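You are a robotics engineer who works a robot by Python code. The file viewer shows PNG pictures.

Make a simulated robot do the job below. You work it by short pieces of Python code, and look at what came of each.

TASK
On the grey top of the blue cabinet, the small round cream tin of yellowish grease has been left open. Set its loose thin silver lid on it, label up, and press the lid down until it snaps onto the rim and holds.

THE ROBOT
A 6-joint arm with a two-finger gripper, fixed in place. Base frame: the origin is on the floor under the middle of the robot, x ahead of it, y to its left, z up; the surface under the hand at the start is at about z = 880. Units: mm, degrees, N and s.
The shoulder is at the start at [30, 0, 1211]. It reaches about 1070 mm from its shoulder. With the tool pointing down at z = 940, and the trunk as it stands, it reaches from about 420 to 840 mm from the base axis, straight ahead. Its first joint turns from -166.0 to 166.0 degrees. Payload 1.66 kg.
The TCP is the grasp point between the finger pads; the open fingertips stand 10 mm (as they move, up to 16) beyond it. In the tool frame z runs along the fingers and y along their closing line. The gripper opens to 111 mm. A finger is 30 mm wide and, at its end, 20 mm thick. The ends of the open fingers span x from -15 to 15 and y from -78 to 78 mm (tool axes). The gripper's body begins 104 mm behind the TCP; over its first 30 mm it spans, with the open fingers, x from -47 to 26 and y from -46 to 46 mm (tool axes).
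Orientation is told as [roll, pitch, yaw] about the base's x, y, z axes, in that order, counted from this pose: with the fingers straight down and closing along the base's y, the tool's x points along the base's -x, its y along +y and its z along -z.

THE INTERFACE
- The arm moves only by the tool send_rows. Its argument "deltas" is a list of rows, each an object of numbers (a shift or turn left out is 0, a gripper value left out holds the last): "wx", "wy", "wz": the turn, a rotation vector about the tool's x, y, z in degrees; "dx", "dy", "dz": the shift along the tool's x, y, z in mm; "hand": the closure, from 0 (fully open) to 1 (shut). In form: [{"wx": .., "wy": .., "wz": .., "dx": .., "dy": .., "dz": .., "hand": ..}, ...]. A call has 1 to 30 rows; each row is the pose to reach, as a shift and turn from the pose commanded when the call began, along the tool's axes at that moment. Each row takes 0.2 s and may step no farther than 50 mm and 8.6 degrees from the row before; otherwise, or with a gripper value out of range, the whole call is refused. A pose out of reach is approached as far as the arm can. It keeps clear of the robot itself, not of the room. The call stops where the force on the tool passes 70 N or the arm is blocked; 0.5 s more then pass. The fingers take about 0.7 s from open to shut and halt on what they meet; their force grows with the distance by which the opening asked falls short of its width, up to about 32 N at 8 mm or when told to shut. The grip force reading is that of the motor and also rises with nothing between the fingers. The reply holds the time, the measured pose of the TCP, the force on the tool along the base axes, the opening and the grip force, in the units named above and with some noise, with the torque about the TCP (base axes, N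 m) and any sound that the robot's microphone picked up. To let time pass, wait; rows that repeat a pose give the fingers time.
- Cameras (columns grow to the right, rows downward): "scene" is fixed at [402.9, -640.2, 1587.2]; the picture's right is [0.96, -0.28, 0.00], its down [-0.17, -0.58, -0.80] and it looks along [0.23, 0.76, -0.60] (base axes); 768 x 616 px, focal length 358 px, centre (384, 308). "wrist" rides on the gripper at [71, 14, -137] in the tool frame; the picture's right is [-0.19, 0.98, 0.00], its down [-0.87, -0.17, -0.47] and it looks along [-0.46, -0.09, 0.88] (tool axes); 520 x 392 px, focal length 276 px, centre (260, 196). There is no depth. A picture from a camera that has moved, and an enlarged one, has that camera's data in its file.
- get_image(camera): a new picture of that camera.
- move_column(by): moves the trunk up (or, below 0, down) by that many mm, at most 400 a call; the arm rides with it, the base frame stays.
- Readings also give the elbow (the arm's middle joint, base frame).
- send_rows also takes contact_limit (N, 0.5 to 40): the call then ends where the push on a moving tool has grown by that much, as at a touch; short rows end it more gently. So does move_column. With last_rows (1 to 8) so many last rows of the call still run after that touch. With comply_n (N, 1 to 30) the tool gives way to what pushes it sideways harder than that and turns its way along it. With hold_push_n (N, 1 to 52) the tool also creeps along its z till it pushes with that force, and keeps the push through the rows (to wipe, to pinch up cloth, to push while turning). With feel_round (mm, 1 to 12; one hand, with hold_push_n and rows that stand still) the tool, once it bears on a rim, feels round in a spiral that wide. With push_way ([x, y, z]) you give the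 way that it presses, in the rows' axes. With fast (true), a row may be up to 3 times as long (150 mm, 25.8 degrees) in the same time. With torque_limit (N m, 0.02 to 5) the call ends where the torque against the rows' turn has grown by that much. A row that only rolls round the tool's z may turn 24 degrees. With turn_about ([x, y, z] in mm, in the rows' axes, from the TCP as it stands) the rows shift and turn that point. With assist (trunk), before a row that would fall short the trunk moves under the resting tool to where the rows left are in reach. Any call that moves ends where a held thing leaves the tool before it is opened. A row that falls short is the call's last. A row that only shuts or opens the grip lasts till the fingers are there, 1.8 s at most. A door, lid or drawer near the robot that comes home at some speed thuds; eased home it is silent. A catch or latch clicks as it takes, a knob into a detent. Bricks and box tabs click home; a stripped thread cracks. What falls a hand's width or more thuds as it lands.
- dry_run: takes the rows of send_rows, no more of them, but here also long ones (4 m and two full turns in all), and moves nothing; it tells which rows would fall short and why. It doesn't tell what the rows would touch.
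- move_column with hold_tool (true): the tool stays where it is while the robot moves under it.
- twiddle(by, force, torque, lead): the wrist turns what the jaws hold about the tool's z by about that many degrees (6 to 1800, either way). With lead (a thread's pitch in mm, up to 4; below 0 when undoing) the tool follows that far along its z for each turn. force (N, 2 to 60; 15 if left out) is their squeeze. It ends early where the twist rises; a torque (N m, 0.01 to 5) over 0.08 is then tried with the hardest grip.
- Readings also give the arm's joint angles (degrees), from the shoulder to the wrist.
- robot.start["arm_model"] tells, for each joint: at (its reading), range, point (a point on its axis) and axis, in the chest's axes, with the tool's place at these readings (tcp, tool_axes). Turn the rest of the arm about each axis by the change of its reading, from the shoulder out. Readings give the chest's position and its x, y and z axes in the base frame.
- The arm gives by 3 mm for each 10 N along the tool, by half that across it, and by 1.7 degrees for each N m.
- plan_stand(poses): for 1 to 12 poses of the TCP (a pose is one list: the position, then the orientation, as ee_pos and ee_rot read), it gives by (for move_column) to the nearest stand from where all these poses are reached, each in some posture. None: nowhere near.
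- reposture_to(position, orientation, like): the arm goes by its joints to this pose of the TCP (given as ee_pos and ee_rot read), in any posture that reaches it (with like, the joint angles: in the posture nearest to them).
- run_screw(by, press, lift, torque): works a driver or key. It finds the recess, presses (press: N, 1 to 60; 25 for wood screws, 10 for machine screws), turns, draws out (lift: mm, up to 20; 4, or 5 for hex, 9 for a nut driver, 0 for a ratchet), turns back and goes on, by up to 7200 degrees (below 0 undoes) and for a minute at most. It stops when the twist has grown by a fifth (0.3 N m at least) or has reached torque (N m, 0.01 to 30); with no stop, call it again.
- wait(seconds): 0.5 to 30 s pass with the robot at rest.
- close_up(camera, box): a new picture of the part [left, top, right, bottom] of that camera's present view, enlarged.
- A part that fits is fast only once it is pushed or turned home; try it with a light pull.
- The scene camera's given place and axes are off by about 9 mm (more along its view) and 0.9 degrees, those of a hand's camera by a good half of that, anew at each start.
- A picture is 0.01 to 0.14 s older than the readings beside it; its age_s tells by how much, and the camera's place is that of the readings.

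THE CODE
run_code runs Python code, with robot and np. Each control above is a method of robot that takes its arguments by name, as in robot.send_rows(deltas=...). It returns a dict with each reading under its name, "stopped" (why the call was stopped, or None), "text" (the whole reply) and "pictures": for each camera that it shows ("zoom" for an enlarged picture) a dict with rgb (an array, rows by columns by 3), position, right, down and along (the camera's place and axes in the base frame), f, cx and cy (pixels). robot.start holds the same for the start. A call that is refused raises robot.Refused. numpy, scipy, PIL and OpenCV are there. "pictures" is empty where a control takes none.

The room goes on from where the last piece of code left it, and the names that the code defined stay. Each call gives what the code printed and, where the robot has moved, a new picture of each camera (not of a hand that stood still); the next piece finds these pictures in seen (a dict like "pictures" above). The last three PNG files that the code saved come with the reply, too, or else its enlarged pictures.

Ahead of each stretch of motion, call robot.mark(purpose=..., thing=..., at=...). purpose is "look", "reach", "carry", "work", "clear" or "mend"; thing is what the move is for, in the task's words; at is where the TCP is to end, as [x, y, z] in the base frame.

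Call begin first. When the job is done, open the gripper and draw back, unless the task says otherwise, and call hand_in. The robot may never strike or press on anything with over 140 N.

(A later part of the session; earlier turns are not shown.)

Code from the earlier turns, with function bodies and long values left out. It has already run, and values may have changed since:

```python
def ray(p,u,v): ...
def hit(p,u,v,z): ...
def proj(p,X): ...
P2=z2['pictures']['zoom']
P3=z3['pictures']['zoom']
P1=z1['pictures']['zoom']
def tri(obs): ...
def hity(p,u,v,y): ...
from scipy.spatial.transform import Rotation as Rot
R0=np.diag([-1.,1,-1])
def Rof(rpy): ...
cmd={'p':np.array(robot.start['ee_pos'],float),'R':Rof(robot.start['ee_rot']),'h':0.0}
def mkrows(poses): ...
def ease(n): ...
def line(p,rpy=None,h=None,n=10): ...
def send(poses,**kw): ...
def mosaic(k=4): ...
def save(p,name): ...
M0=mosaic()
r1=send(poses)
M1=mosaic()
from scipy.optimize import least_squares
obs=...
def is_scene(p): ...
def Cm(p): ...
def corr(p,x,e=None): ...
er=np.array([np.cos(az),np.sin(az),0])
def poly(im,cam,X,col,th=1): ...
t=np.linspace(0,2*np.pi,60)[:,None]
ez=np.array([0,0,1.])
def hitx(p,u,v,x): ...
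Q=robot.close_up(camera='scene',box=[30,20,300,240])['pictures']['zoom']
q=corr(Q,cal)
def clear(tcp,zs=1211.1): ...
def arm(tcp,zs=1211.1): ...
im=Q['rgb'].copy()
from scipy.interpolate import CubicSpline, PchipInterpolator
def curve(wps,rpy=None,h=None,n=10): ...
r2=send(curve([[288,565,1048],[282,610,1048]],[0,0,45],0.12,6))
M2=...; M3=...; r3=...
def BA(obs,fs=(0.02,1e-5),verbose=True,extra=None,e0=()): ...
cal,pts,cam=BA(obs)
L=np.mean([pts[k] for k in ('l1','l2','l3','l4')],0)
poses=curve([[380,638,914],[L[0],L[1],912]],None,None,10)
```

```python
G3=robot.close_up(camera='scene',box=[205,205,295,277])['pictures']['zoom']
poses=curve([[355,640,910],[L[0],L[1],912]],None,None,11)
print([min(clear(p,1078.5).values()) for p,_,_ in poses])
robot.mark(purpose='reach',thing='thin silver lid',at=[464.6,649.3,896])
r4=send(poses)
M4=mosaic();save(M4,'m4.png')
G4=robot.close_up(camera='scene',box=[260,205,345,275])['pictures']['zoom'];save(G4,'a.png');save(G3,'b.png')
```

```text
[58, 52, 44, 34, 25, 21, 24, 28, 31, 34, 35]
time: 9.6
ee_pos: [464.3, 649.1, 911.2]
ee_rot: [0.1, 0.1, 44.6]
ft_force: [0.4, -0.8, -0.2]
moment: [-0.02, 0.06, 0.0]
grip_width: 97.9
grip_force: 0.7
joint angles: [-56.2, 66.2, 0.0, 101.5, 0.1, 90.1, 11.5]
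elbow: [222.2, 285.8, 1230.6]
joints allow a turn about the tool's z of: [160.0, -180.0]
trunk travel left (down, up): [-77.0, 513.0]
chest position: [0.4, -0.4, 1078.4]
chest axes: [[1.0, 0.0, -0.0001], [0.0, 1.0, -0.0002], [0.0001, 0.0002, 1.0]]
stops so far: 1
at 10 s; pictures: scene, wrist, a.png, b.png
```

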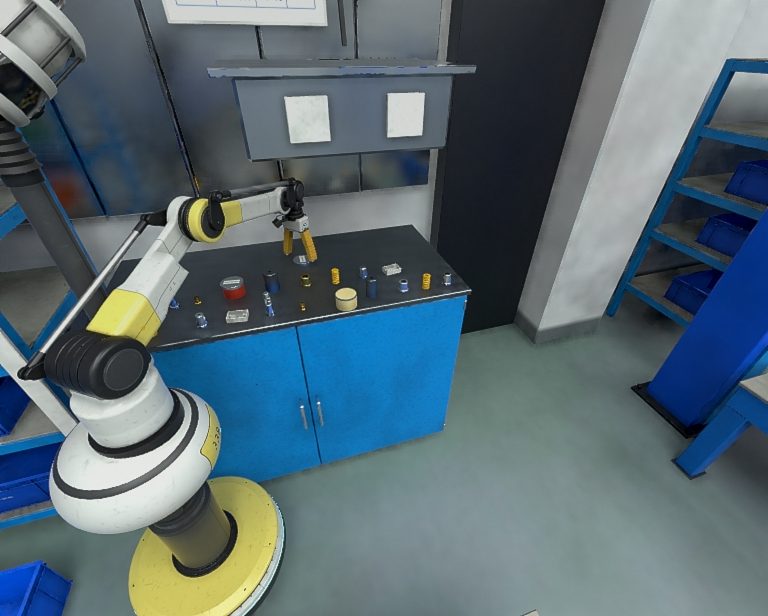

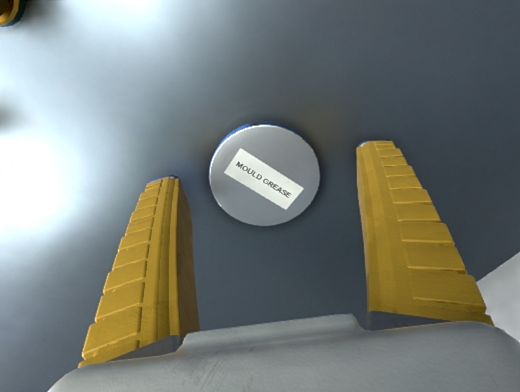

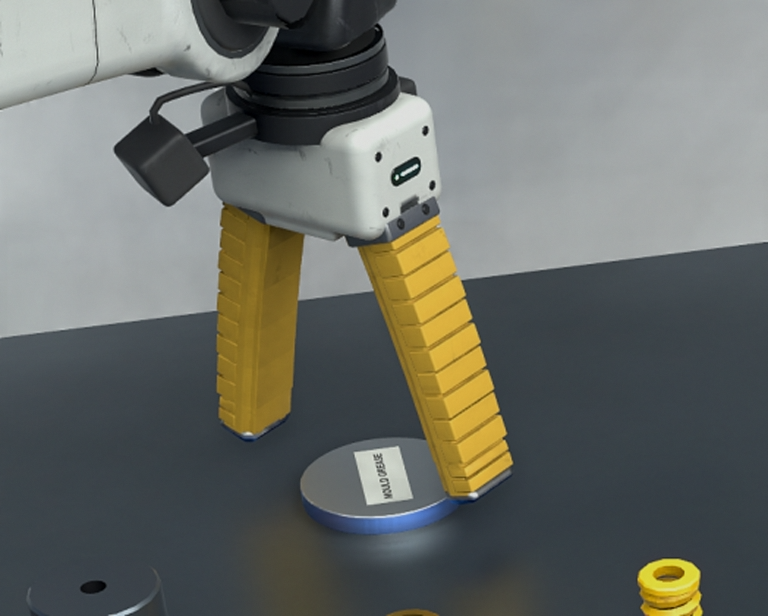

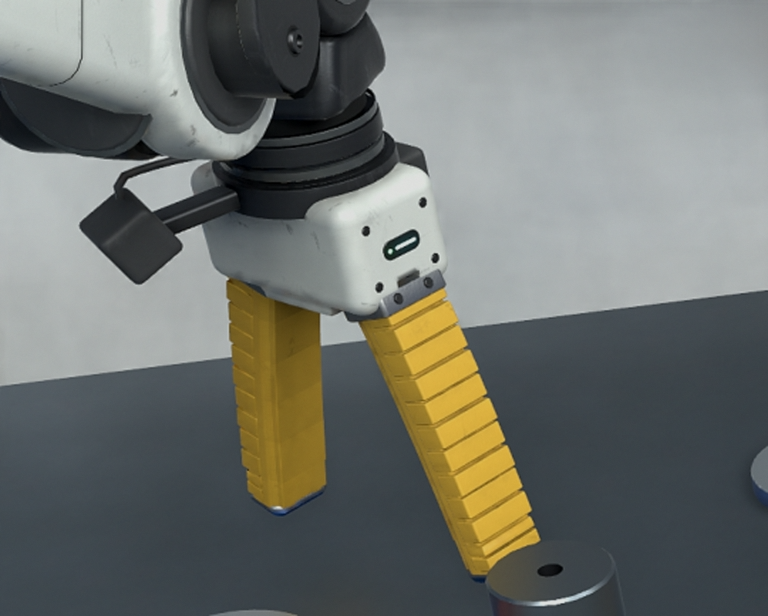

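View /workdir/runs/start0/m4.png

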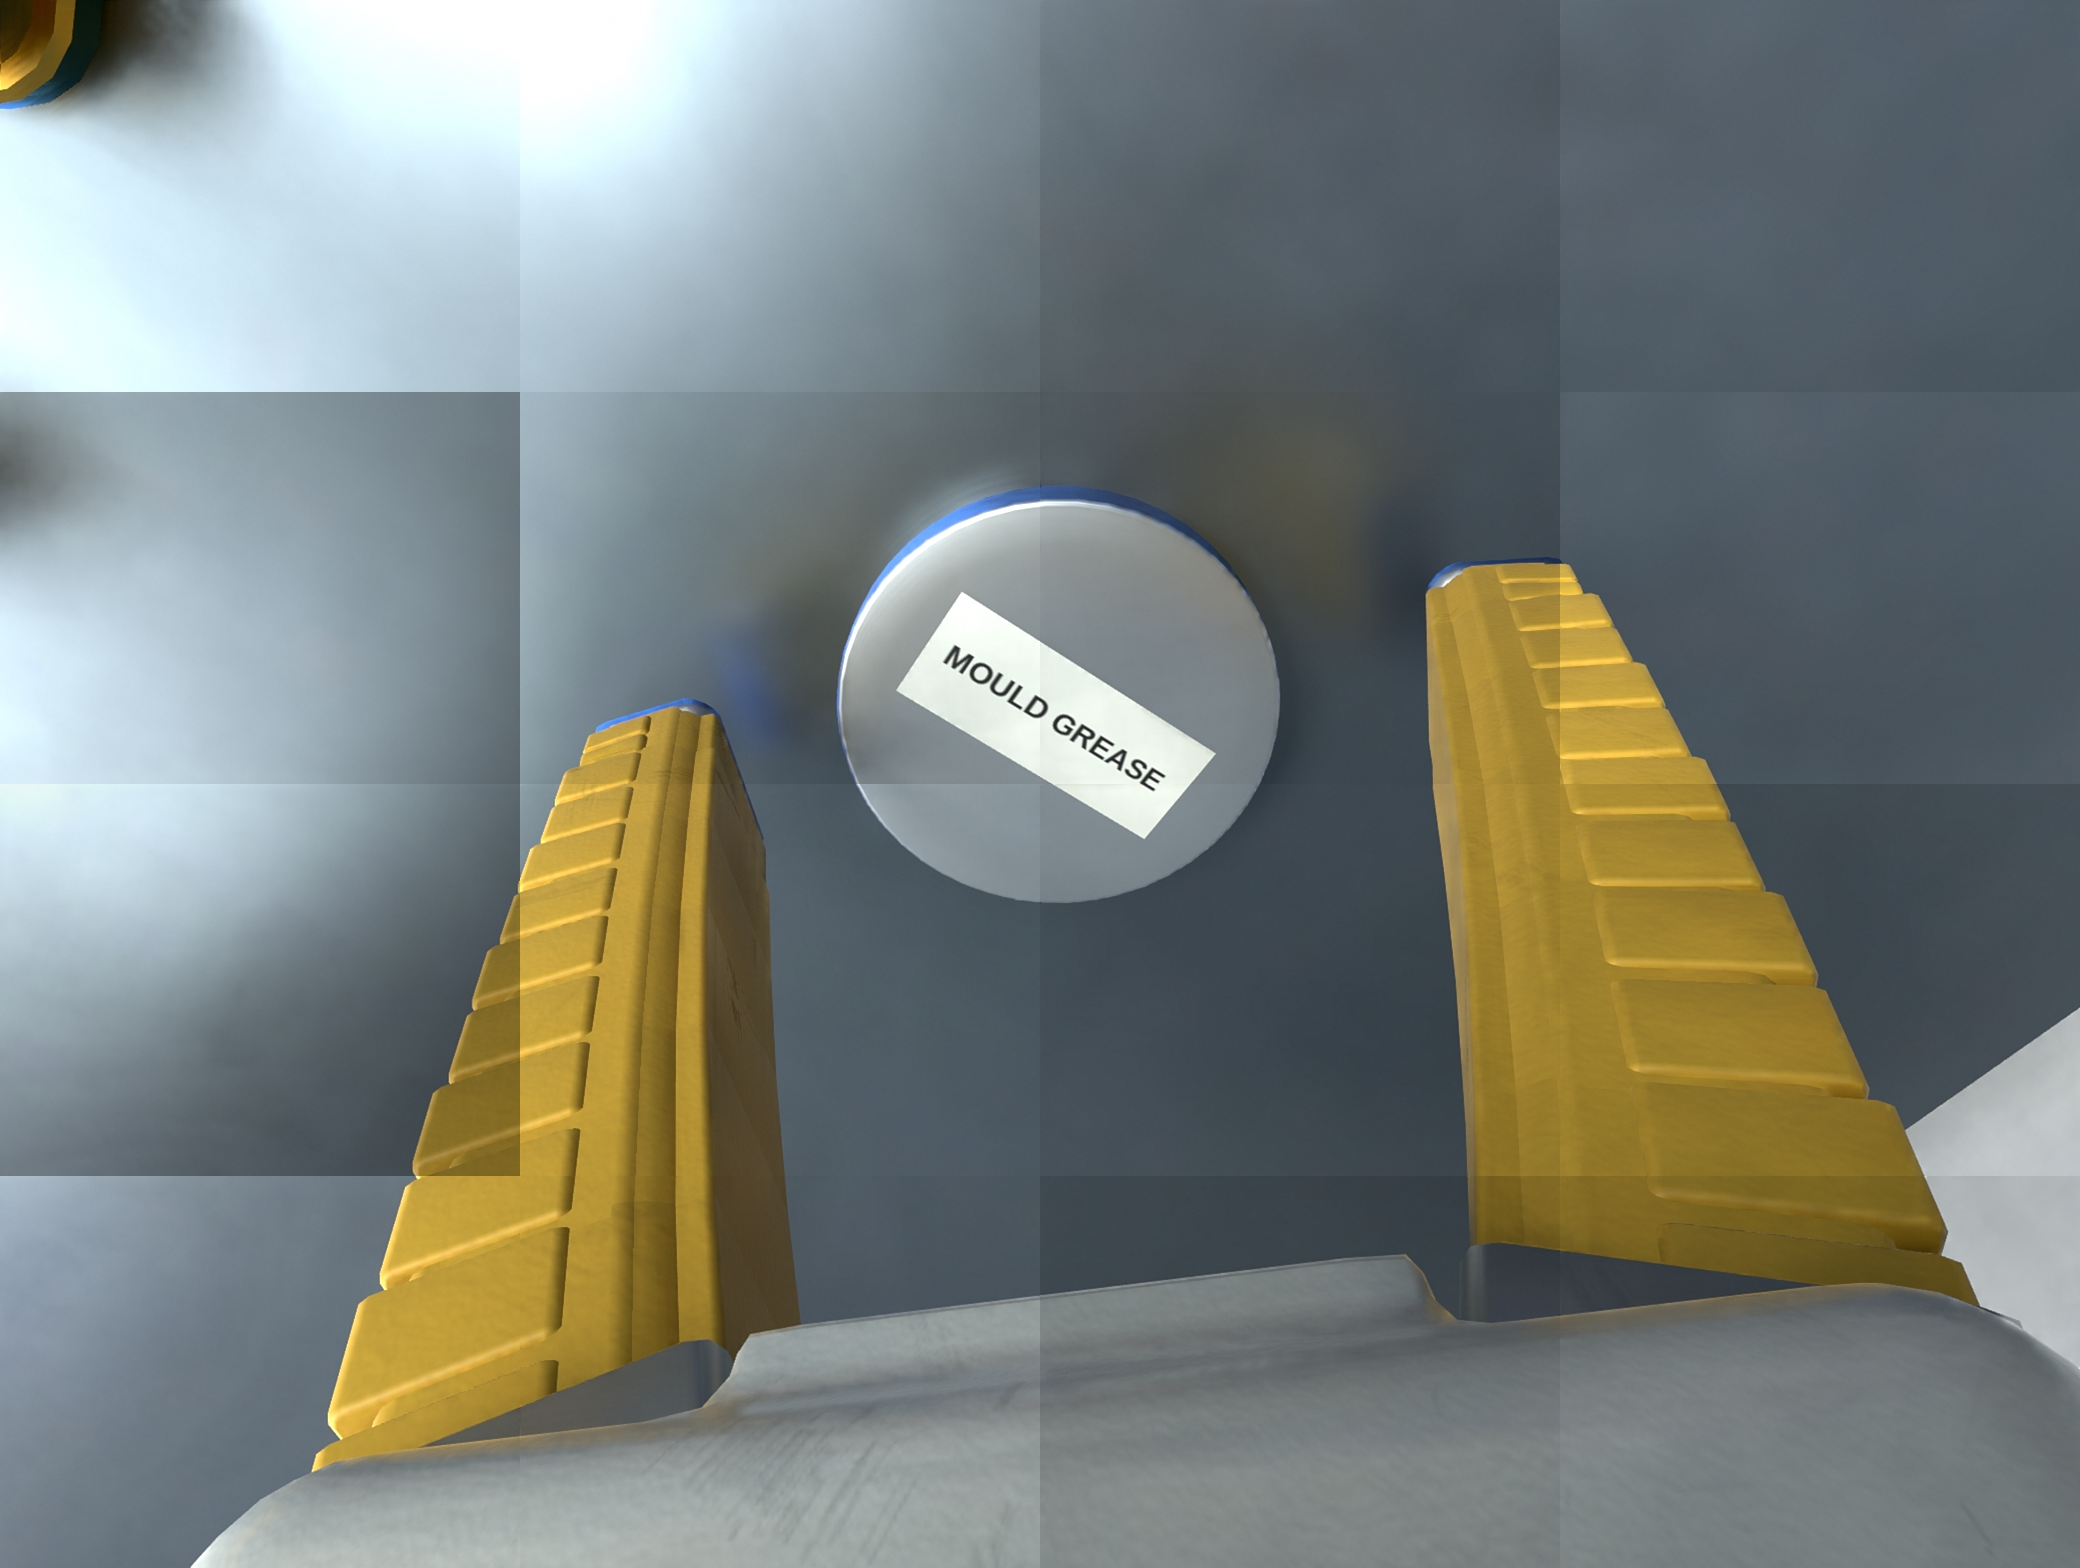

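```python
obs['l1'].append((M4,961.5,591.5));obs['l2'].append((M4,1216,754));obs['l3'].append((M4,1144.5,839));obs['l4'].append((M4,896,690))
cal,pts,cam=BA(obs,verbose=False)
L=np.mean([pts[k] for k in ('l1','l2','l3','l4')],0);print(L)
G5=robot.close_up(camera='scene',box=[280,240,322,274])['pictures']['zoom']
F1=robot.close_up(camera='wrist',box=[130,160,216,225])['pictures']['zoom']
F2=robot.close_up(camera='wrist',box=[335,130,421,195])['pictures']['zoom']
```

```text
cost 24.77167652233689 
 [-7.08  4.69 10.31  0.45  0.81  0.48 -5.89  0.44 -2.67 -0.16  0.12 -0.02] [ 0.99 -0.  ] 
 [3.59 3.73 7.08 0.13 0.13 0.14 1.05 1.78 2.86 0.08 0.08 0.12] [0.72 0.  ]
l1 [458.17 623.8  887.05] [1.19 1.08 3.26] [[0.5, -0.6], [0.3, -0.3], [-0.3, 0.1], [-0.0, -0.1]]
l2 [458.39 673.44 887.24] [1.18 1.1  3.3 ] [[0.2, 0.5], [0.2, -0.1], [0.1, -0.4], [0.0, -0.2]]
l3 [478.2  673.48 887.09] [1.23 1.13 3.3 ] [[-0.8, -0.2], [0.2, -0.2], [-0.1, -0.0], [0.5, 0.1]]
l4 [478.04 623.74 887.  ] [1.24 1.11 3.26] [[0.4, -0.1], [-0.4, 0.3], [-0.3, 0.3]]
[468.2  648.61 887.09]
at 10 s; pictures: 117_zoom.png, 118_zoom.png, 119_zoom.png
```

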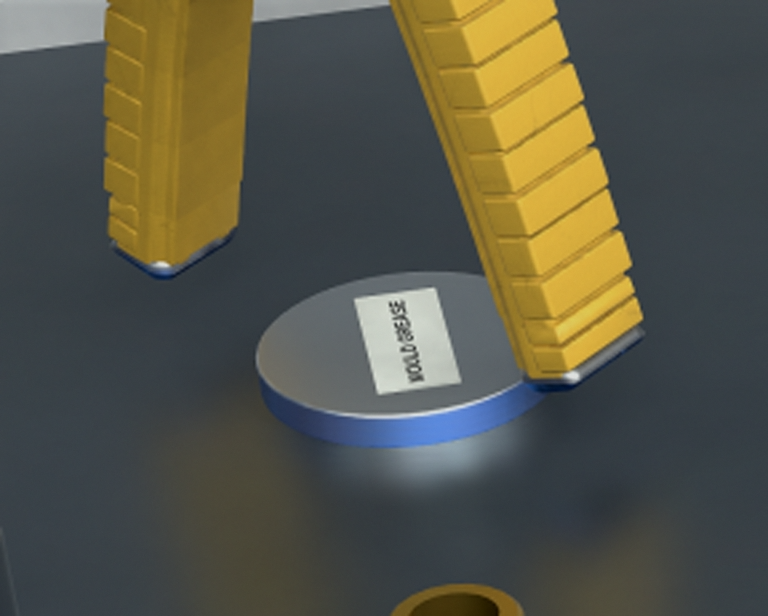

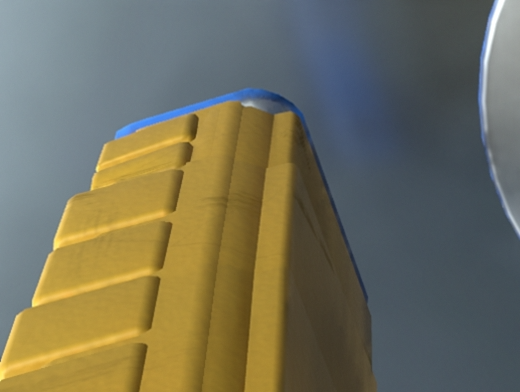

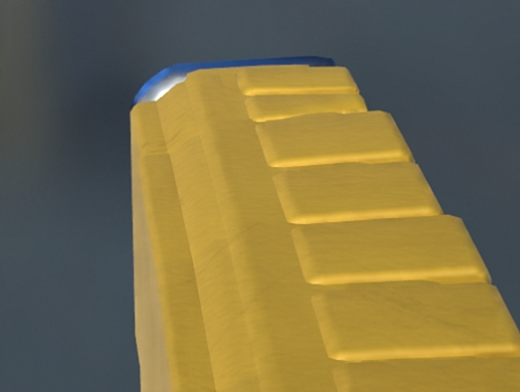

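```python
R4=Rof(r4['ee_rot']);p4=np.array(r4['ee_pos'])
def same(p,M):
    q=dict(cam(M)); q['f']=p['f'];q['cx']=p['cx'];q['cy']=p['cy'];q['rgb']=p['rgb'];return q
g5=cam(G5);f1=same(F1,M4);f2=same(F2,M4);m4=cam(M4)
for n,o in {'L1':[(f1,103,143),(g5,569,371)],'L3':[(f1,70,197),(g5,553,317)],'R1':[(f2,346,68),(g5,111,238)],'R3':[(f2,388,112),(g5,105,187)],'Ltip':[(f1,120,128),(g5,570,391)],'Rtip':[(f2,165,68),(g5,162,279)]}.items():
    X,e=tri(o);print(n,R4.T@(X-p4),np.linalg.norm(e[0])*2)
print('lid in tool',R4.T@(L-p4))
def toolhit(c,u,v,ax,val,R=R4,p=p4):
    o=R.T@(c['position']-p);d=R.T@ray(c,u,v);return o+d*(val-o[ax])/d[ax]
for c,u,v in [(f1,103,143),(f2,346,68),(f1,70,197),(f2,388,112),(m4,556,1331),(m4,1658,1193),(m4,712,1341),(m4,1480,1243)]: print(toolhit(c,u,v,0,15))
for u,v in [(750,1333),(1408,1256)]: print(toolhit(m4,u,v,2,-104))
for u,v in [(527,757),(1645,562),(628,716),(1525,560)]: print('open',toolhit(cam(M0),u,v,0,15,R0,np.array(robot.start['ee_pos'])))
from scipy.ndimage import map_coordinates,gaussian_filter
def circ(c,r,a,Rm=np.eye(3)): 
    a=np.atleast_1d(a);return np.array(c)+r*(np.c_[np.cos(a),np.sin(a),0*a]@Rm.T)
def edges(cm,c,r,a,w=8,Rm=np.eye(3)):
    im=gaussian_filter(cm['rgb'].astype(float),(0.8,0.8,0));P=proj(cm,circ(c,r,a,Rm));T=proj(cm,circ(c,r,a+0.001,Rm))-P
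    N=np.c_[T[:,1],-T[:,0]];N/=np.linalg.norm(N,axis=1)[:,None];s=np.arange(-w,w+.01,0.25);out=[]
    for p,n in zip(P,N):
        q=p+s[:,None]*n-0.5
        v=np.stack([map_coordinates(im[...,k],[q[:,1],q[:,0]],order=1) for k in range(3)],1)
        g=gaussian_filter(np.linalg.norm(np.gradient(v,axis=0),axis=1),2);out.append(p+s[np.argmax(g)]*n)
    return np.array(out)
def fitc(cm,E,z):
    X=np.array([hit(cm,u,v,z) for u,v in E])[:,:2];c0=X.mean(0)
    s=least_squares(lambda x:np.linalg.norm(X-x[:2],axis=1)-x[2],np.r_[c0,35],loss='soft_l1',f_scale=0.1);return s.x,np.median(abs(s.fun))
E=edges(m4,L,36,np.radians(np.arange(-50,130,3)),8);print('lid top',fitc(m4,E,L[2]))
p2=cam(P2)
print('lid height',hity(p2,370,365,L[1]-36),hity(p2,373,396,L[1]-36))
m1=cam(M1);p3=cam(P3)
T,_=tri([(p3,384,211),(m1,137,1099)]);print('tin',T,_)
```

```text
L1 [ 17.07 -69.21   5.48] 0.16876587191449285
L3 [ 17.75 -66.84  -8.38] 0.30843602674469206
R1 [15.85 70.13  6.37] 0.013366158248807672
R3 [17.61 67.14 -9.05] 0.2646955981233886
Ltip [ 16.91 -69.21  10.48] 1.3153630790130038
Rtip [15.67 56.42 14.27] 0.7372084948365378
lid in tool [-2.48 -3.13 24.1 ]
[ 15.   -72.02  10.61]
[15.   71.04  8.52]
[ 15.   -70.66  -1.51]
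[15.   69.71 -3.16]
[ 15.   -34.83 -92.9 ]
[ 15.    34.31 -93.16]
[ 15.   -23.65 -95.08]
[ 15.    23.33 -95.  ]
[  26.98  -15.18 -104.  ]
[  26.54   16.93 -104.  ]
open [ 15.   -77.61   1.66]
open [15.   77.2   0.18]
open [ 15.   -65.47  10.68]
open [15.   65.11  8.54]
lid top (array([467.83, 648.43,  35.75]), np.float64(0.02713997806221613))
lid height [465.93 612.61 886.06] [465.53 612.61 877.3 ]
tin [568.28 314.19 921.04] [array([-0.56, -0.25, -0.51]), array([0.56, 0.25, 0.51])]
at 10 s; pictures: none, as the robot has not moved
```

```python
np.set_printoptions(precision=3,suppress=True)
for M,r in [(M0,robot.start),(M1,r1),(M2,r2),(M3,r3),(M4,r4)]:
    R=Rof(r['ee_rot']);p=np.array(r['ee_pos'])
    print(R.T@(M['position']-p),R.T@M['along'],R.T@M['right'],R.T@(cam(M)['position']-p), r['pictures'].get('wrist',{}).get('position'),M['position'])
g=robot.get_image(camera='wrist');print(g['text'],g['pictures']['wrist']['position'],F1['position'],F2['position'],seen['wrist']['position'])
print({k:F1[k] for k in ('f','cx','cy')},proj(m4,f1['position']+100*ray(f1,103,143)),proj(m4,f1['position']+100*ray(f2,346,68)))
```

```text
[  69.8   13.3 -137.1] [-0.464 -0.088  0.882] [-0.188  0.982 -0.001] [  71.844    7.638 -139.764] [  35.   413.5 1252. ] [  35.   413.5 1252. ]
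[  71.221   13.396 -137.584] [-0.462 -0.091  0.882] [-0.19   0.982  0.002] [  73.013    7.872 -140.022] None [ 235.3  521.  1185.8]
[  69.748   13.213 -137.178] [-0.463 -0.089  0.882] [-0.188  0.982  0.   ] [  71.815    7.461 -139.707] None [ 222.4  570.1 1186. ]
[  70.663   13.463 -136.377] [-0.462 -0.089  0.882] [-0.188  0.982  0.001] [  72.623    7.846 -138.942] None [ 222.3  569.9 1053.3]
[  71.187   13.744 -136.652] [-0.462 -0.09   0.882] [-0.189  0.982  0.001] [  73.154    8.198 -139.281] None [ 404.3  608.9 1048. ]
taken [ 404.3  608.9 1048. ] [ 404.3  608.9 1048. ] [ 404.3  608.9 1048. ] [ 404.3  608.9 1048. ]
{'f': 1667.1, 'cx': 784.7, 'cy': 217.1} [[587.823 734.849]] [[1569.054  565.109]]
at 10 s; pictures: none, as the robot has not moved
```

```python
ms=[(M0,robot.start),(M1,r1),(M2,r2),(M3,r3),(M4,r4)]
Ct=Rot.from_matrix([Rof(r['ee_rot']).T@Cm(M) for M,r in ms]).mean().as_matrix();ct=np.array([70.6,13.55,-137.0])
def tcp(M):
    R=Cm(M)@Ct.T;return M['position']-R@ct,R
def rpy(R): return Rot.from_matrix(R@R0).as_euler('xyz',degrees=True)
for M,r in ms: print(tcp(M)[0],rpy(tcp(M)[1]))
import inspect
def BA(obs,fs=(0.02,1e-5),verbose=True,extra=None,e0=(),show='l'):
    names=list(obs);X0=np.array([tri(obs[n])[0] for n in names]);o=14;ne=len(e0)
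    def res(x):
        r=[x[:3]/[6,6,10],x[3:6]/0.6,x[6:9]/3.5,x[9:12]/0.35,x[12:14]/fs];cache={}
        def cm(p):
            if id(p) not in cache: cache[id(p)]=corr(p,x)
            return cache[id(p)]
        for i,n in enumerate(names):
            X=x[o+3*i:o+3+3*i]
            for p,u,v in obs[n]: r.append((proj(cm(p),X)[0]-[u,v])/0.6)
        if extra: r.append(extra(x[len(x)-ne:],cm))
        return np.concatenate(r)
    s=least_squares(res,np.r_[np.zeros(o),X0.ravel(),e0],x_scale='jac')
    sd=np.sqrt(np.diag(np.linalg.inv(s.jac.T@s.jac)))
    print('cost',s.cost,'\n',s.x[:12],s.x[12:14]*100,'\n',sd[:12],sd[12:14]*100)
    if ne: print('extra',s.x[-ne:].reshape(-1,3),sd[-ne:])
    out={n:s.x[o+3*i:o+3+3*i] for i,n in enumerate(names)}
    for i,n in enumerate(names):
        if verbose or n[0] in show: print(n,out[n],sd[o+3*i:o+3+3*i],[np.round(proj(corr(p,s.x),out[n])[0]-[u,v],1).tolist() for p,u,v in obs[n]])
    return s.x[:14],out,(lambda p:corr(p,s.x))
T4=tcp(M4)
fo=[(0,-1,F1,103,143,2),(0,-1,G5,569,371,2),(0,1,F2,346,68,2),(0,1,G5,111,238,2),
    (1,-1,F1,70,197,2),(1,-1,G5,553,317,2),(1,1,F2,388,112,2),(1,1,G5,105,187,2),
    (2,-1,M4,556,1331,3),(2,1,M4,1658,1193,3),(3,-1,M4,712,1341,3),(3,1,M4,1480,1243,3)]
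def extra(e,cm):
    e=e.reshape(-1,3);r=[]
    for i,sg,p,u,v,s in fo: r.append((proj(cm(p),T4[0]+T4[1]@(e[i]*[1,sg,1]))[0]-[u,v])/s)
    r.append((e[:,0]-15)/0.7);return np.concatenate(r)
e0=np.array([[15,70,8],[15,68,-5],[15,35,-93],[15,23,-95.]]).ravel()
for fs in ((0.02,0.02),(0.02,1e-5)):
    cal,pts,cam=BA(obs,fs=fs,verbose=False,extra=extra,e0=e0)
    L=np.mean([pts[k] for k in ('l1','l2','l3','l4')],0);print(L,T4[1].T@(L-T4[0]))
    for u,v in [(527,757),(1645,562),(628,716),(1530,557)]: print('open',toolhit(cam(M0),u,v,0,15,tcp(M0)[1],tcp(M0)[0]))
    for u,v in [(588,735),(1569,565),(688,699),(1465,562)]: print('98',toolhit(cam(M4),u,v,0,15,T4[1],T4[0]))
    for u,v in [(162,279),(570,391)]: print('scene tip',toolhit(cam(G5),u,v,0,14,T4[1],T4[0]))
```

```text
[ 105.801  400.206 1115.079] [ 0.094 -0.082  0.025]
[ 302.88   541.683 1048.17 ] [-0.069  0.53  28.207]
[ 281.892  610.055 1048.882] [ 0.015  0.093 44.754]
[281.837 609.95  916.23 ] [ 0.093  0.039 44.633]
[463.781 648.715 910.837] [ 0.066  0.12  44.582]
cost 75.63693120189713 
 [-9.779 -1.334  7.195  0.343  0.956  0.479 -5.552  3.296 -4.863 -0.066
  0.082  0.002] [ 0.878 -0.69 ] 
 [2.025 2.75  6.623 0.089 0.091 0.077 0.099 1.52  2.701 0.039 0.028 0.029] [0.664 0.205]
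extra [[  15.159   69.511    1.152]
 [  16.097   67.014  -12.877]
 [  15.322   33.254  -98.649]
 [  15.251   22.642 -100.509]] [0.423 0.248 3.127 0.43  0.252 3.123 0.594 0.432 3.12  0.593 0.308 3.114]
l1 [458.722 624.256 891.08 ] [0.32  0.274 3.122] [[1.7, -0.6], [0.3, -0.2], [-0.6, -0.2], [-0.5, -0.1]]
l2 [459.    673.998 891.172] [0.318 0.352 3.145] [[1.1, 0.4], [0.1, -0.1], [-0.5, -0.9], [-0.2, 0.0]]
l3 [478.842 674.013 891.032] [0.344 0.356 3.149] [[0.2, -0.4], [0.1, -0.2], [-0.6, -0.6], [0.2, 0.3]]
l4 [478.599 624.142 891.043] [0.342 0.278 3.125] [[1.6, -0.2], [-0.4, 0.4], [-0.8, 0.3]]
[468.791 649.102 891.082] [-3.881 -3.264 19.743]
open [ 15.    -77.809  -1.672]
open [15.    77.494 -3.278]
open [ 15.    -65.682   7.483]
open [15.    66.423  6.   ]
98 [ 15.    -70.186   2.652]
98 [15.    69.381  0.429]
98 [ 15.    -57.004  10.098]
98 [15.    58.451  8.628]
scene tip [14.    56.05   9.904]
scene tip [ 14.    -67.304   7.868]
cost 81.26021347673772 
 [-9.846 -0.421 11.358  0.313  0.95   0.535 -5.687  2.118 -5.536 -0.13
  0.098  0.019] [ 0.573 -0.   ] 
 [2.025 2.735 6.486 0.089 0.091 0.075 0.092 1.479 2.694 0.035 0.027 0.029] [0.656 0.001]
extra [[ 15.64   69.739   2.477]
 [ 16.591  67.29  -11.562]
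 [ 15.477  33.803 -97.607]
 [ 15.43   23.008 -99.521]] [0.399 0.238 3.103 0.405 0.238 3.098 0.595 0.402 3.106 0.593 0.289 3.101]
l1 [458.379 623.95  889.756] [0.304 0.259 3.097] [[1.6, -0.8], [0.2, -0.3], [-1.2, -0.5], [-0.2, 0.2]]
l2 [458.692 673.763 889.825] [0.305 0.345 3.12 ] [[1.4, 0.3], [0.1, -0.1], [-0.6, -0.9], [-0.3, 0.0]]
l3 [478.568 673.791 889.65 ] [0.335 0.35  3.122] [[0.4, -0.4], [0.2, -0.2], [-0.9, -0.5], [0.2, 0.2]]
l4 [478.29  623.803 889.718] [0.33 0.26 3.1 ] [[1.3, -0.2], [-0.4, 0.4], [-0.7, 0.3]]
[468.482 648.827 889.737] [-3.471 -3.245 21.089]
open [ 15.    -78.816   0.944]
open [15.    78.432 -0.727]
open [ 15.    -66.498  10.159]
open [15.    67.175  8.624]
98 [ 15.    -71.079   5.298]
98 [15.    70.196  3.012]
98 [ 15.    -57.709  12.786]
98 [15.    59.096 11.272]
scene tip [14.    56.479 11.486]
scene tip [ 14.    -66.959   9.567]
at 10 s; pictures: none, as the robot has not moved
```

```python
np.set_printoptions(precision=2,suppress=True)
robot.mark(purpose='reach',thing='thin silver lid',at=[468.5,648.9,896.8])
r5=send(line([468.6,649.0,896.8],[0,0,45],None,5),contact_limit=6)
if not r5['stopped']:
    r6=send([(cmd['p'],cmd['R'],0.46)])
M5=mosaic();save(M5['rgb'][350:1150,550:1650],'a.png');print(tcp(M5)[0],rpy(tcp(M5)[1]))
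G6=robot.close_up(camera='scene',box=[280,240,322,274])['pictures']['zoom'];save(G6,'b.png')
```

```text
time: 10.9
ee_pos: [468.9, 647.7, 897.7]
ee_rot: [0.1, 0.0, 44.6]
ft_force: [-0.2, -0.5, 0.1]
moment: [-0.01, 0.02, 0.0]
grip_width: 97.9
grip_force: 0.6
joint angles: [-55.9, 67.4, 0.0, 102.6, 0.1, 90.1, 11.2]
elbow: [224.3, 284.7, 1221.0]
joints allow a turn about the tool's z of: [160.0, -180.0]
trunk travel left (down, up): [-77.0, 513.0]
chest position: [0.4, -0.5, 1078.4]
chest axes: [[1.0, 0.0, -0.0001], [0.0, 1.0, -0.0001], [0.0001, 0.0001, 1.0]]
stops so far: 1
time: 12.2
ee_pos: [467.5, 648.3, 898.5]
ee_rot: [-0.4, 0.1, 45.1]
ft_force: [0.7, 0.5, 4.9]
mean force: [0.41, 0.36, 2.56]
moment: [-0.13, -0.14, 0.05]
grip_width: 66.7
grip_force: 21.1
joint angles: [-56.1, 67.4, 0.0, 102.5, -0.4, 90.1, 11.0]
elbow: [223.5, 285.7, 1221.9]
joints allow a turn about the tool's z of: [160.0, -180.0]
trunk travel left (down, up): [-77.0, 513.0]
chest position: [0.2, -0.8, 1078.4]
chest axes: [[1.0, 0.0, 0.0002], [0.0, 1.0, 0.0002], [-0.0002, -0.0002, 1.0]]
stops so far: 1
[468.25 648.47 898.95] [-0.35 -0.05 45.04]
at 12 s; pictures: scene, wrist, a.png, b.png
```

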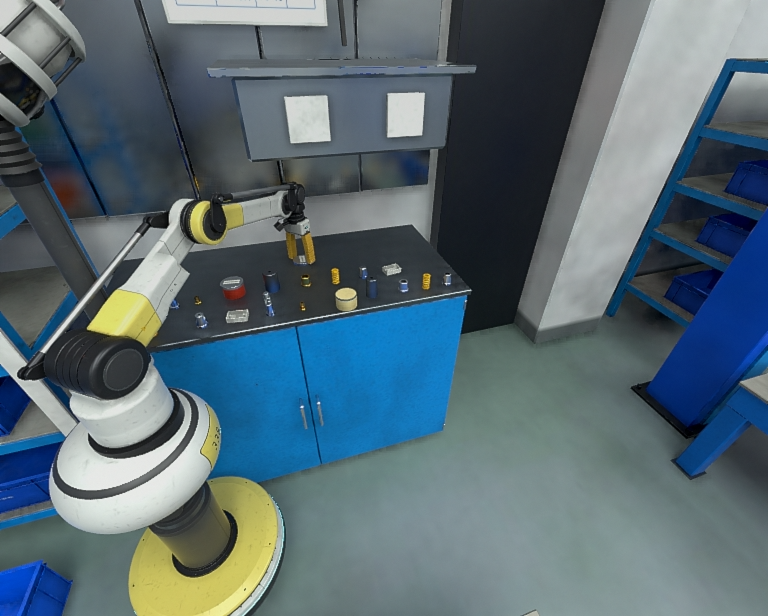

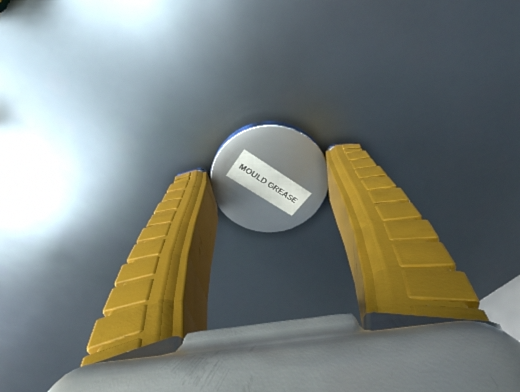

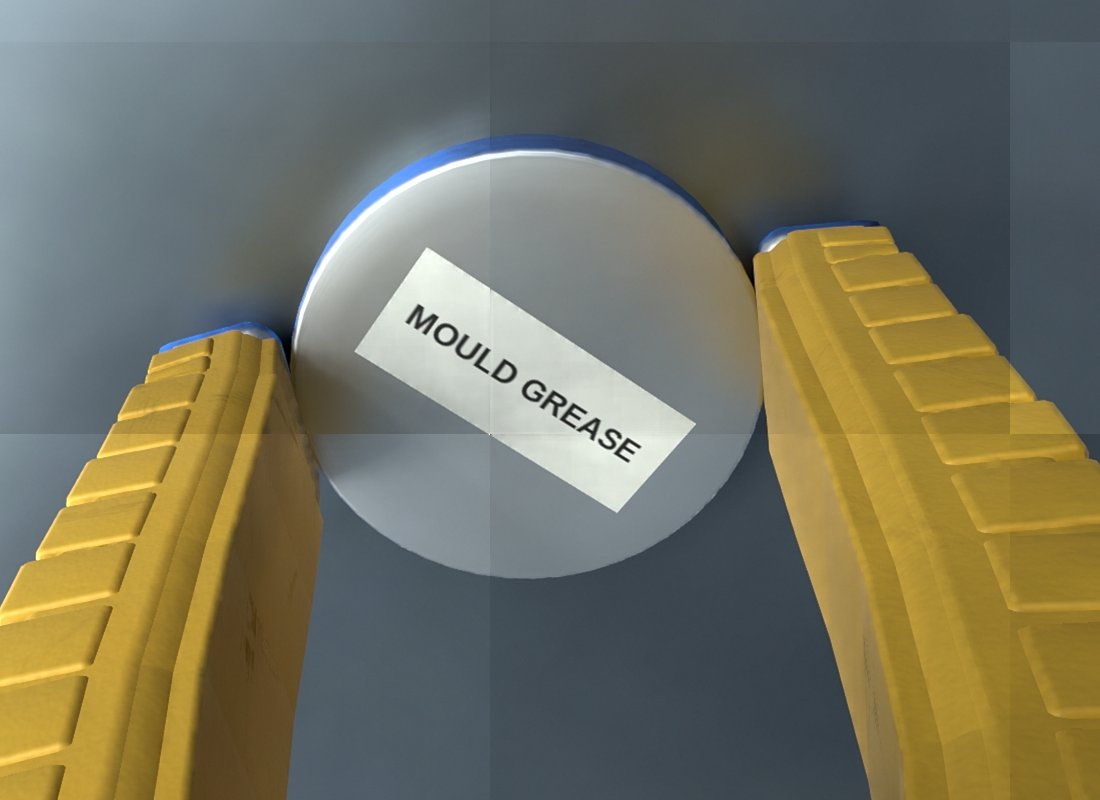

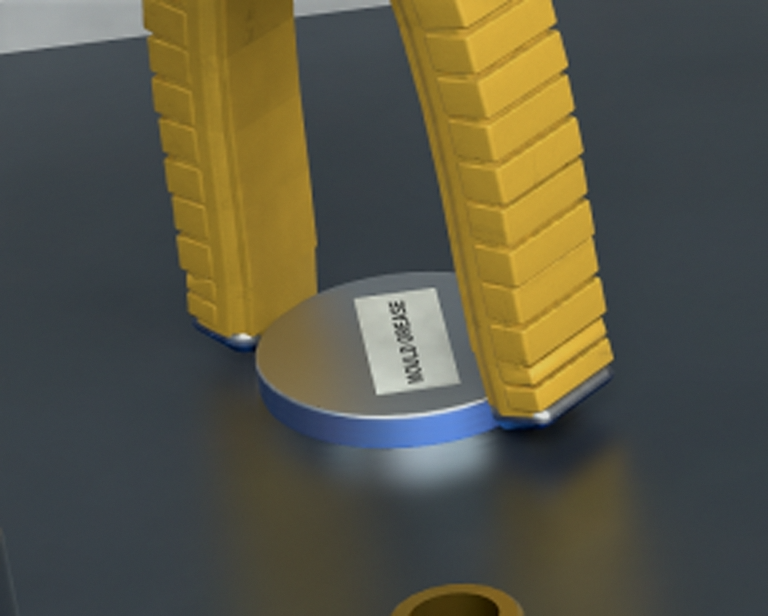

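```python
poses=curve([[469,647,906],[471,634,917],[476,600,930],[484,550,943],[493,505,957],[508,450,967],[535,392,970]],None,None,16)
print(robot.dry_run(deltas=mkrows(poses))['text'])
def camat(p,R):
    q=dict(M5);q['position']=p+R@ct;q['right'],q['down'],q['along']=(R@Ct).T;return cam(q)
T,_=tri([(cam(P3),384,211),(cam(M1),137,1099)]);print(T)
for p,R,h in poses:
    P=proj(camat(p,R),circ(T,34,np.arange(0,6.3,0.1)))/4
    print(p,min(clear(p,1078.5).values()),P.min(0),P.max(0))
```

```text
every row is in reach
[567.99 313.67 924.5 ]
[468.67 648.74 899.75] 45 [-1026.51  -245.95] [-581.12   49.54]
[469.1  646.45 907.12] 39 [-908.34 -216.41] [-521.72   52.06]
[470.67 636.16 915.74] 32 [-754.1  -171.63] [-434.74   63.32]
[472.99 620.48 923.23] 26 [-615.9  -127.71] [-349.47   78.68]
[476.02 599.88 930.04] 24 [-488.93  -84.98] [-265.24   96.58]
[479.63 576.33 936.36] 25 [-377.06  -46.45] [-186.72  114.42]
[483.88 550.65 942.81] 20 [-277.22  -12.31] [-113.47  131.03]
[488.8  524.52 951.29] 26 [-186.45   16.28] [-45.04 144.09]
[494.54 498.34 958.54] 45 [-112.72   38.86] [ 13.05 155.13]
[501.01 472.73 963.92] 42 [-52.83  56.75] [ 62.3  164.68]
[508.19 449.44 967.05] 43 [-5.78 69.68] [102.72 172.24]
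[515.98 429.53 968.54] 41 [31.07 77.84] [135.56 177.33]
[523.48 413.44 969.47] 42 [59.91 82.54] [162.01 180.26]
[529.62 401.63 969.88] 45 [80.65 85.09] [181.36 181.89]
[533.62 394.42 969.99] 47 [93.19 86.32] [193.2  182.71]
[535. 392. 970.] 48 [97.39 86.68] [197.21 182.97]
at 12 s; pictures: scene, wrist
```

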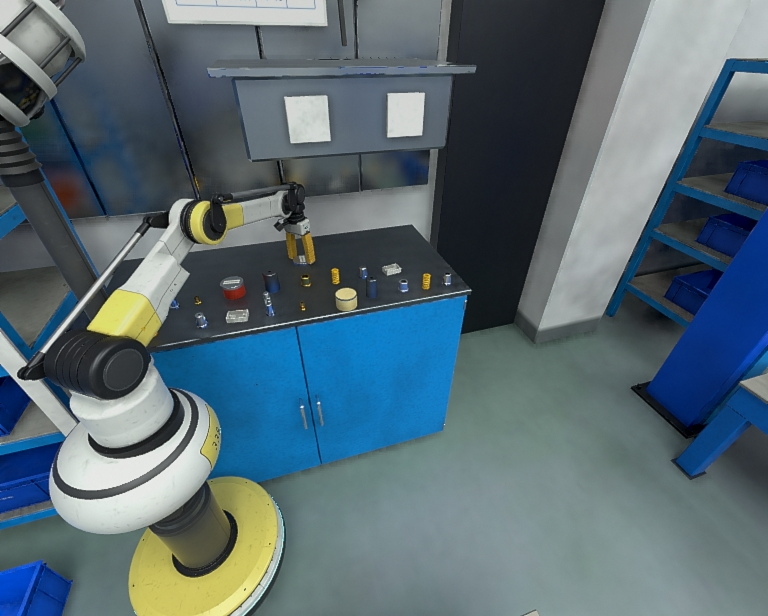

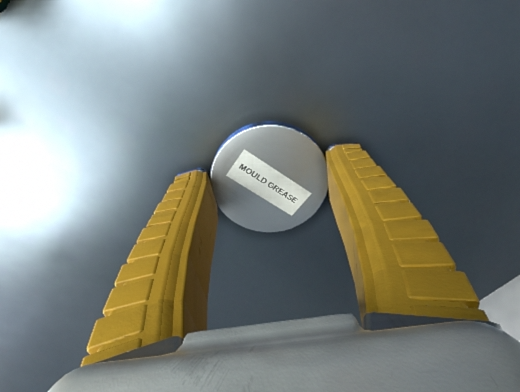

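```python
robot.mark(purpose='carry',thing='thin silver lid',at=[568,314,940])
r7=send(poses)
M6=mosaic();save(M6,'m6.png');print(tcp(M6)[0],rpy(tcp(M6)[1]))
G7=robot.close_up(camera='scene',box=[305,255,380,316])['pictures']['zoom'];save(G7,'b.png')
save(M6['rgb'][150:1100,300:1550],'a.png')
```

```text
time: 14.6
ee_pos: [495.2, 497.2, 959.8]
ee_rot: [-0.1, 0.0, 45.0]
ft_force: [-0.8, -0.3, -0.4]
moment: [-0.03, 0.0, 0.02]
grip_width: 74.5
grip_force: 1.3
joint angles: [-46.9, 44.7, 0.0, 113.2, -0.1, 90.0, 1.8]
elbow: [210.1, 194.8, 1345.5]
joints allow a turn about the tool's z of: [170.0, -170.0]
trunk travel left (down, up): [-76.0, 514.0]
chest position: [0.3, -0.7, 1078.4]
chest axes: [[1.0, -0.0001, 0.0], [0.0001, 1.0, 0.0001], [0.0, -0.0001, 1.0]]
stops so far: 1
stopped in row 10: the held thing left the tool; the commanded pose is now the measured one
[495.82 496.96 958.03] [-0.   -0.19 45.  ]
at 15 s; pictures: scene, wrist, b.png, a.png
```

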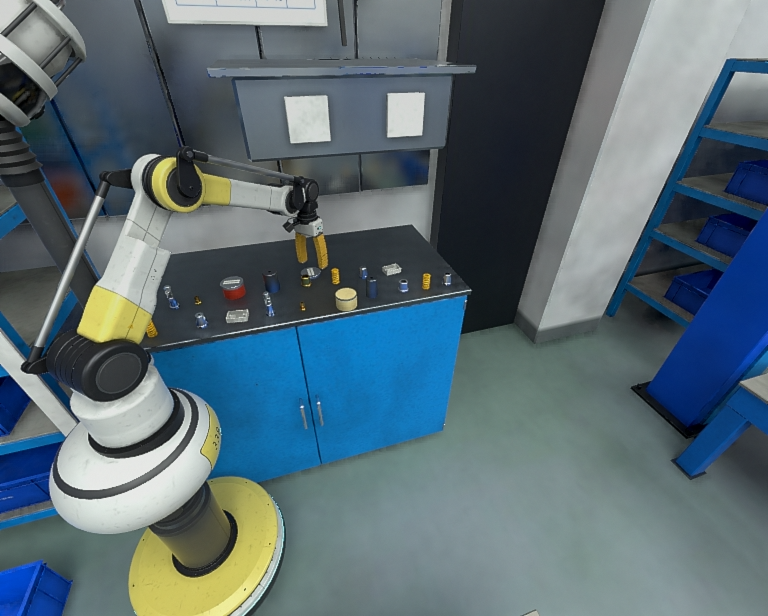

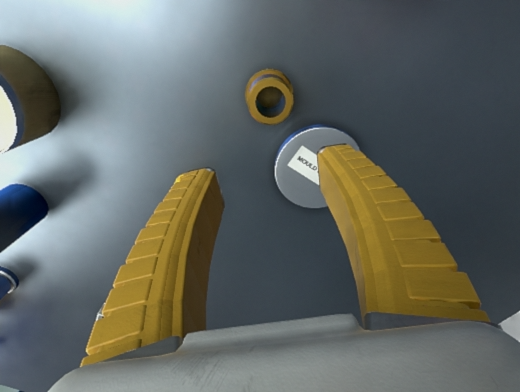

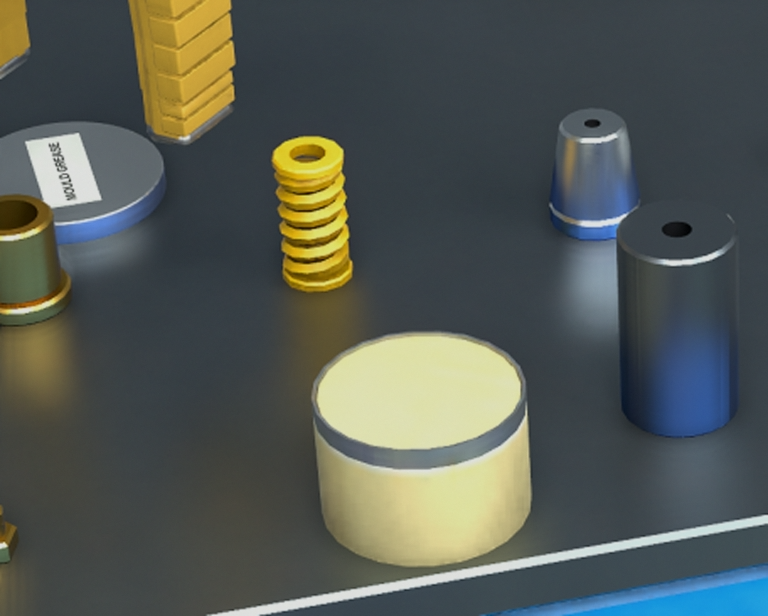

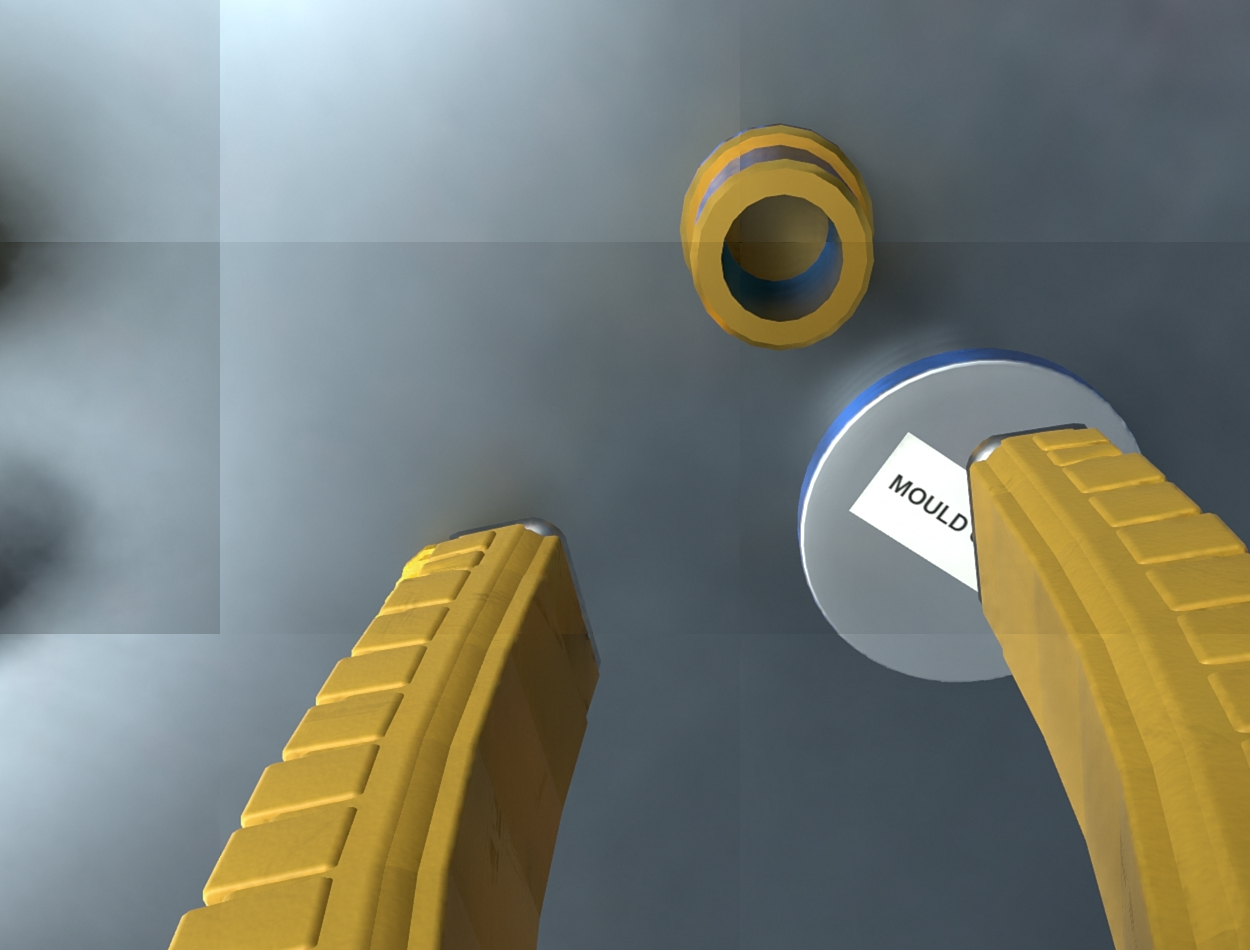

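```python
g=robot.get_image(camera='wrist');print({k:v for k,v in g.items() if k!='pictures'})
print(open('now.json').read()[:1500])
```

```text
{'stopped': None, 'text': 'taken', 'taken': ''}
{"scene": "pics/161_scene", "wrist": "pics/161_wrist"}
at 15 s; pictures: none, as the robot has not moved
```

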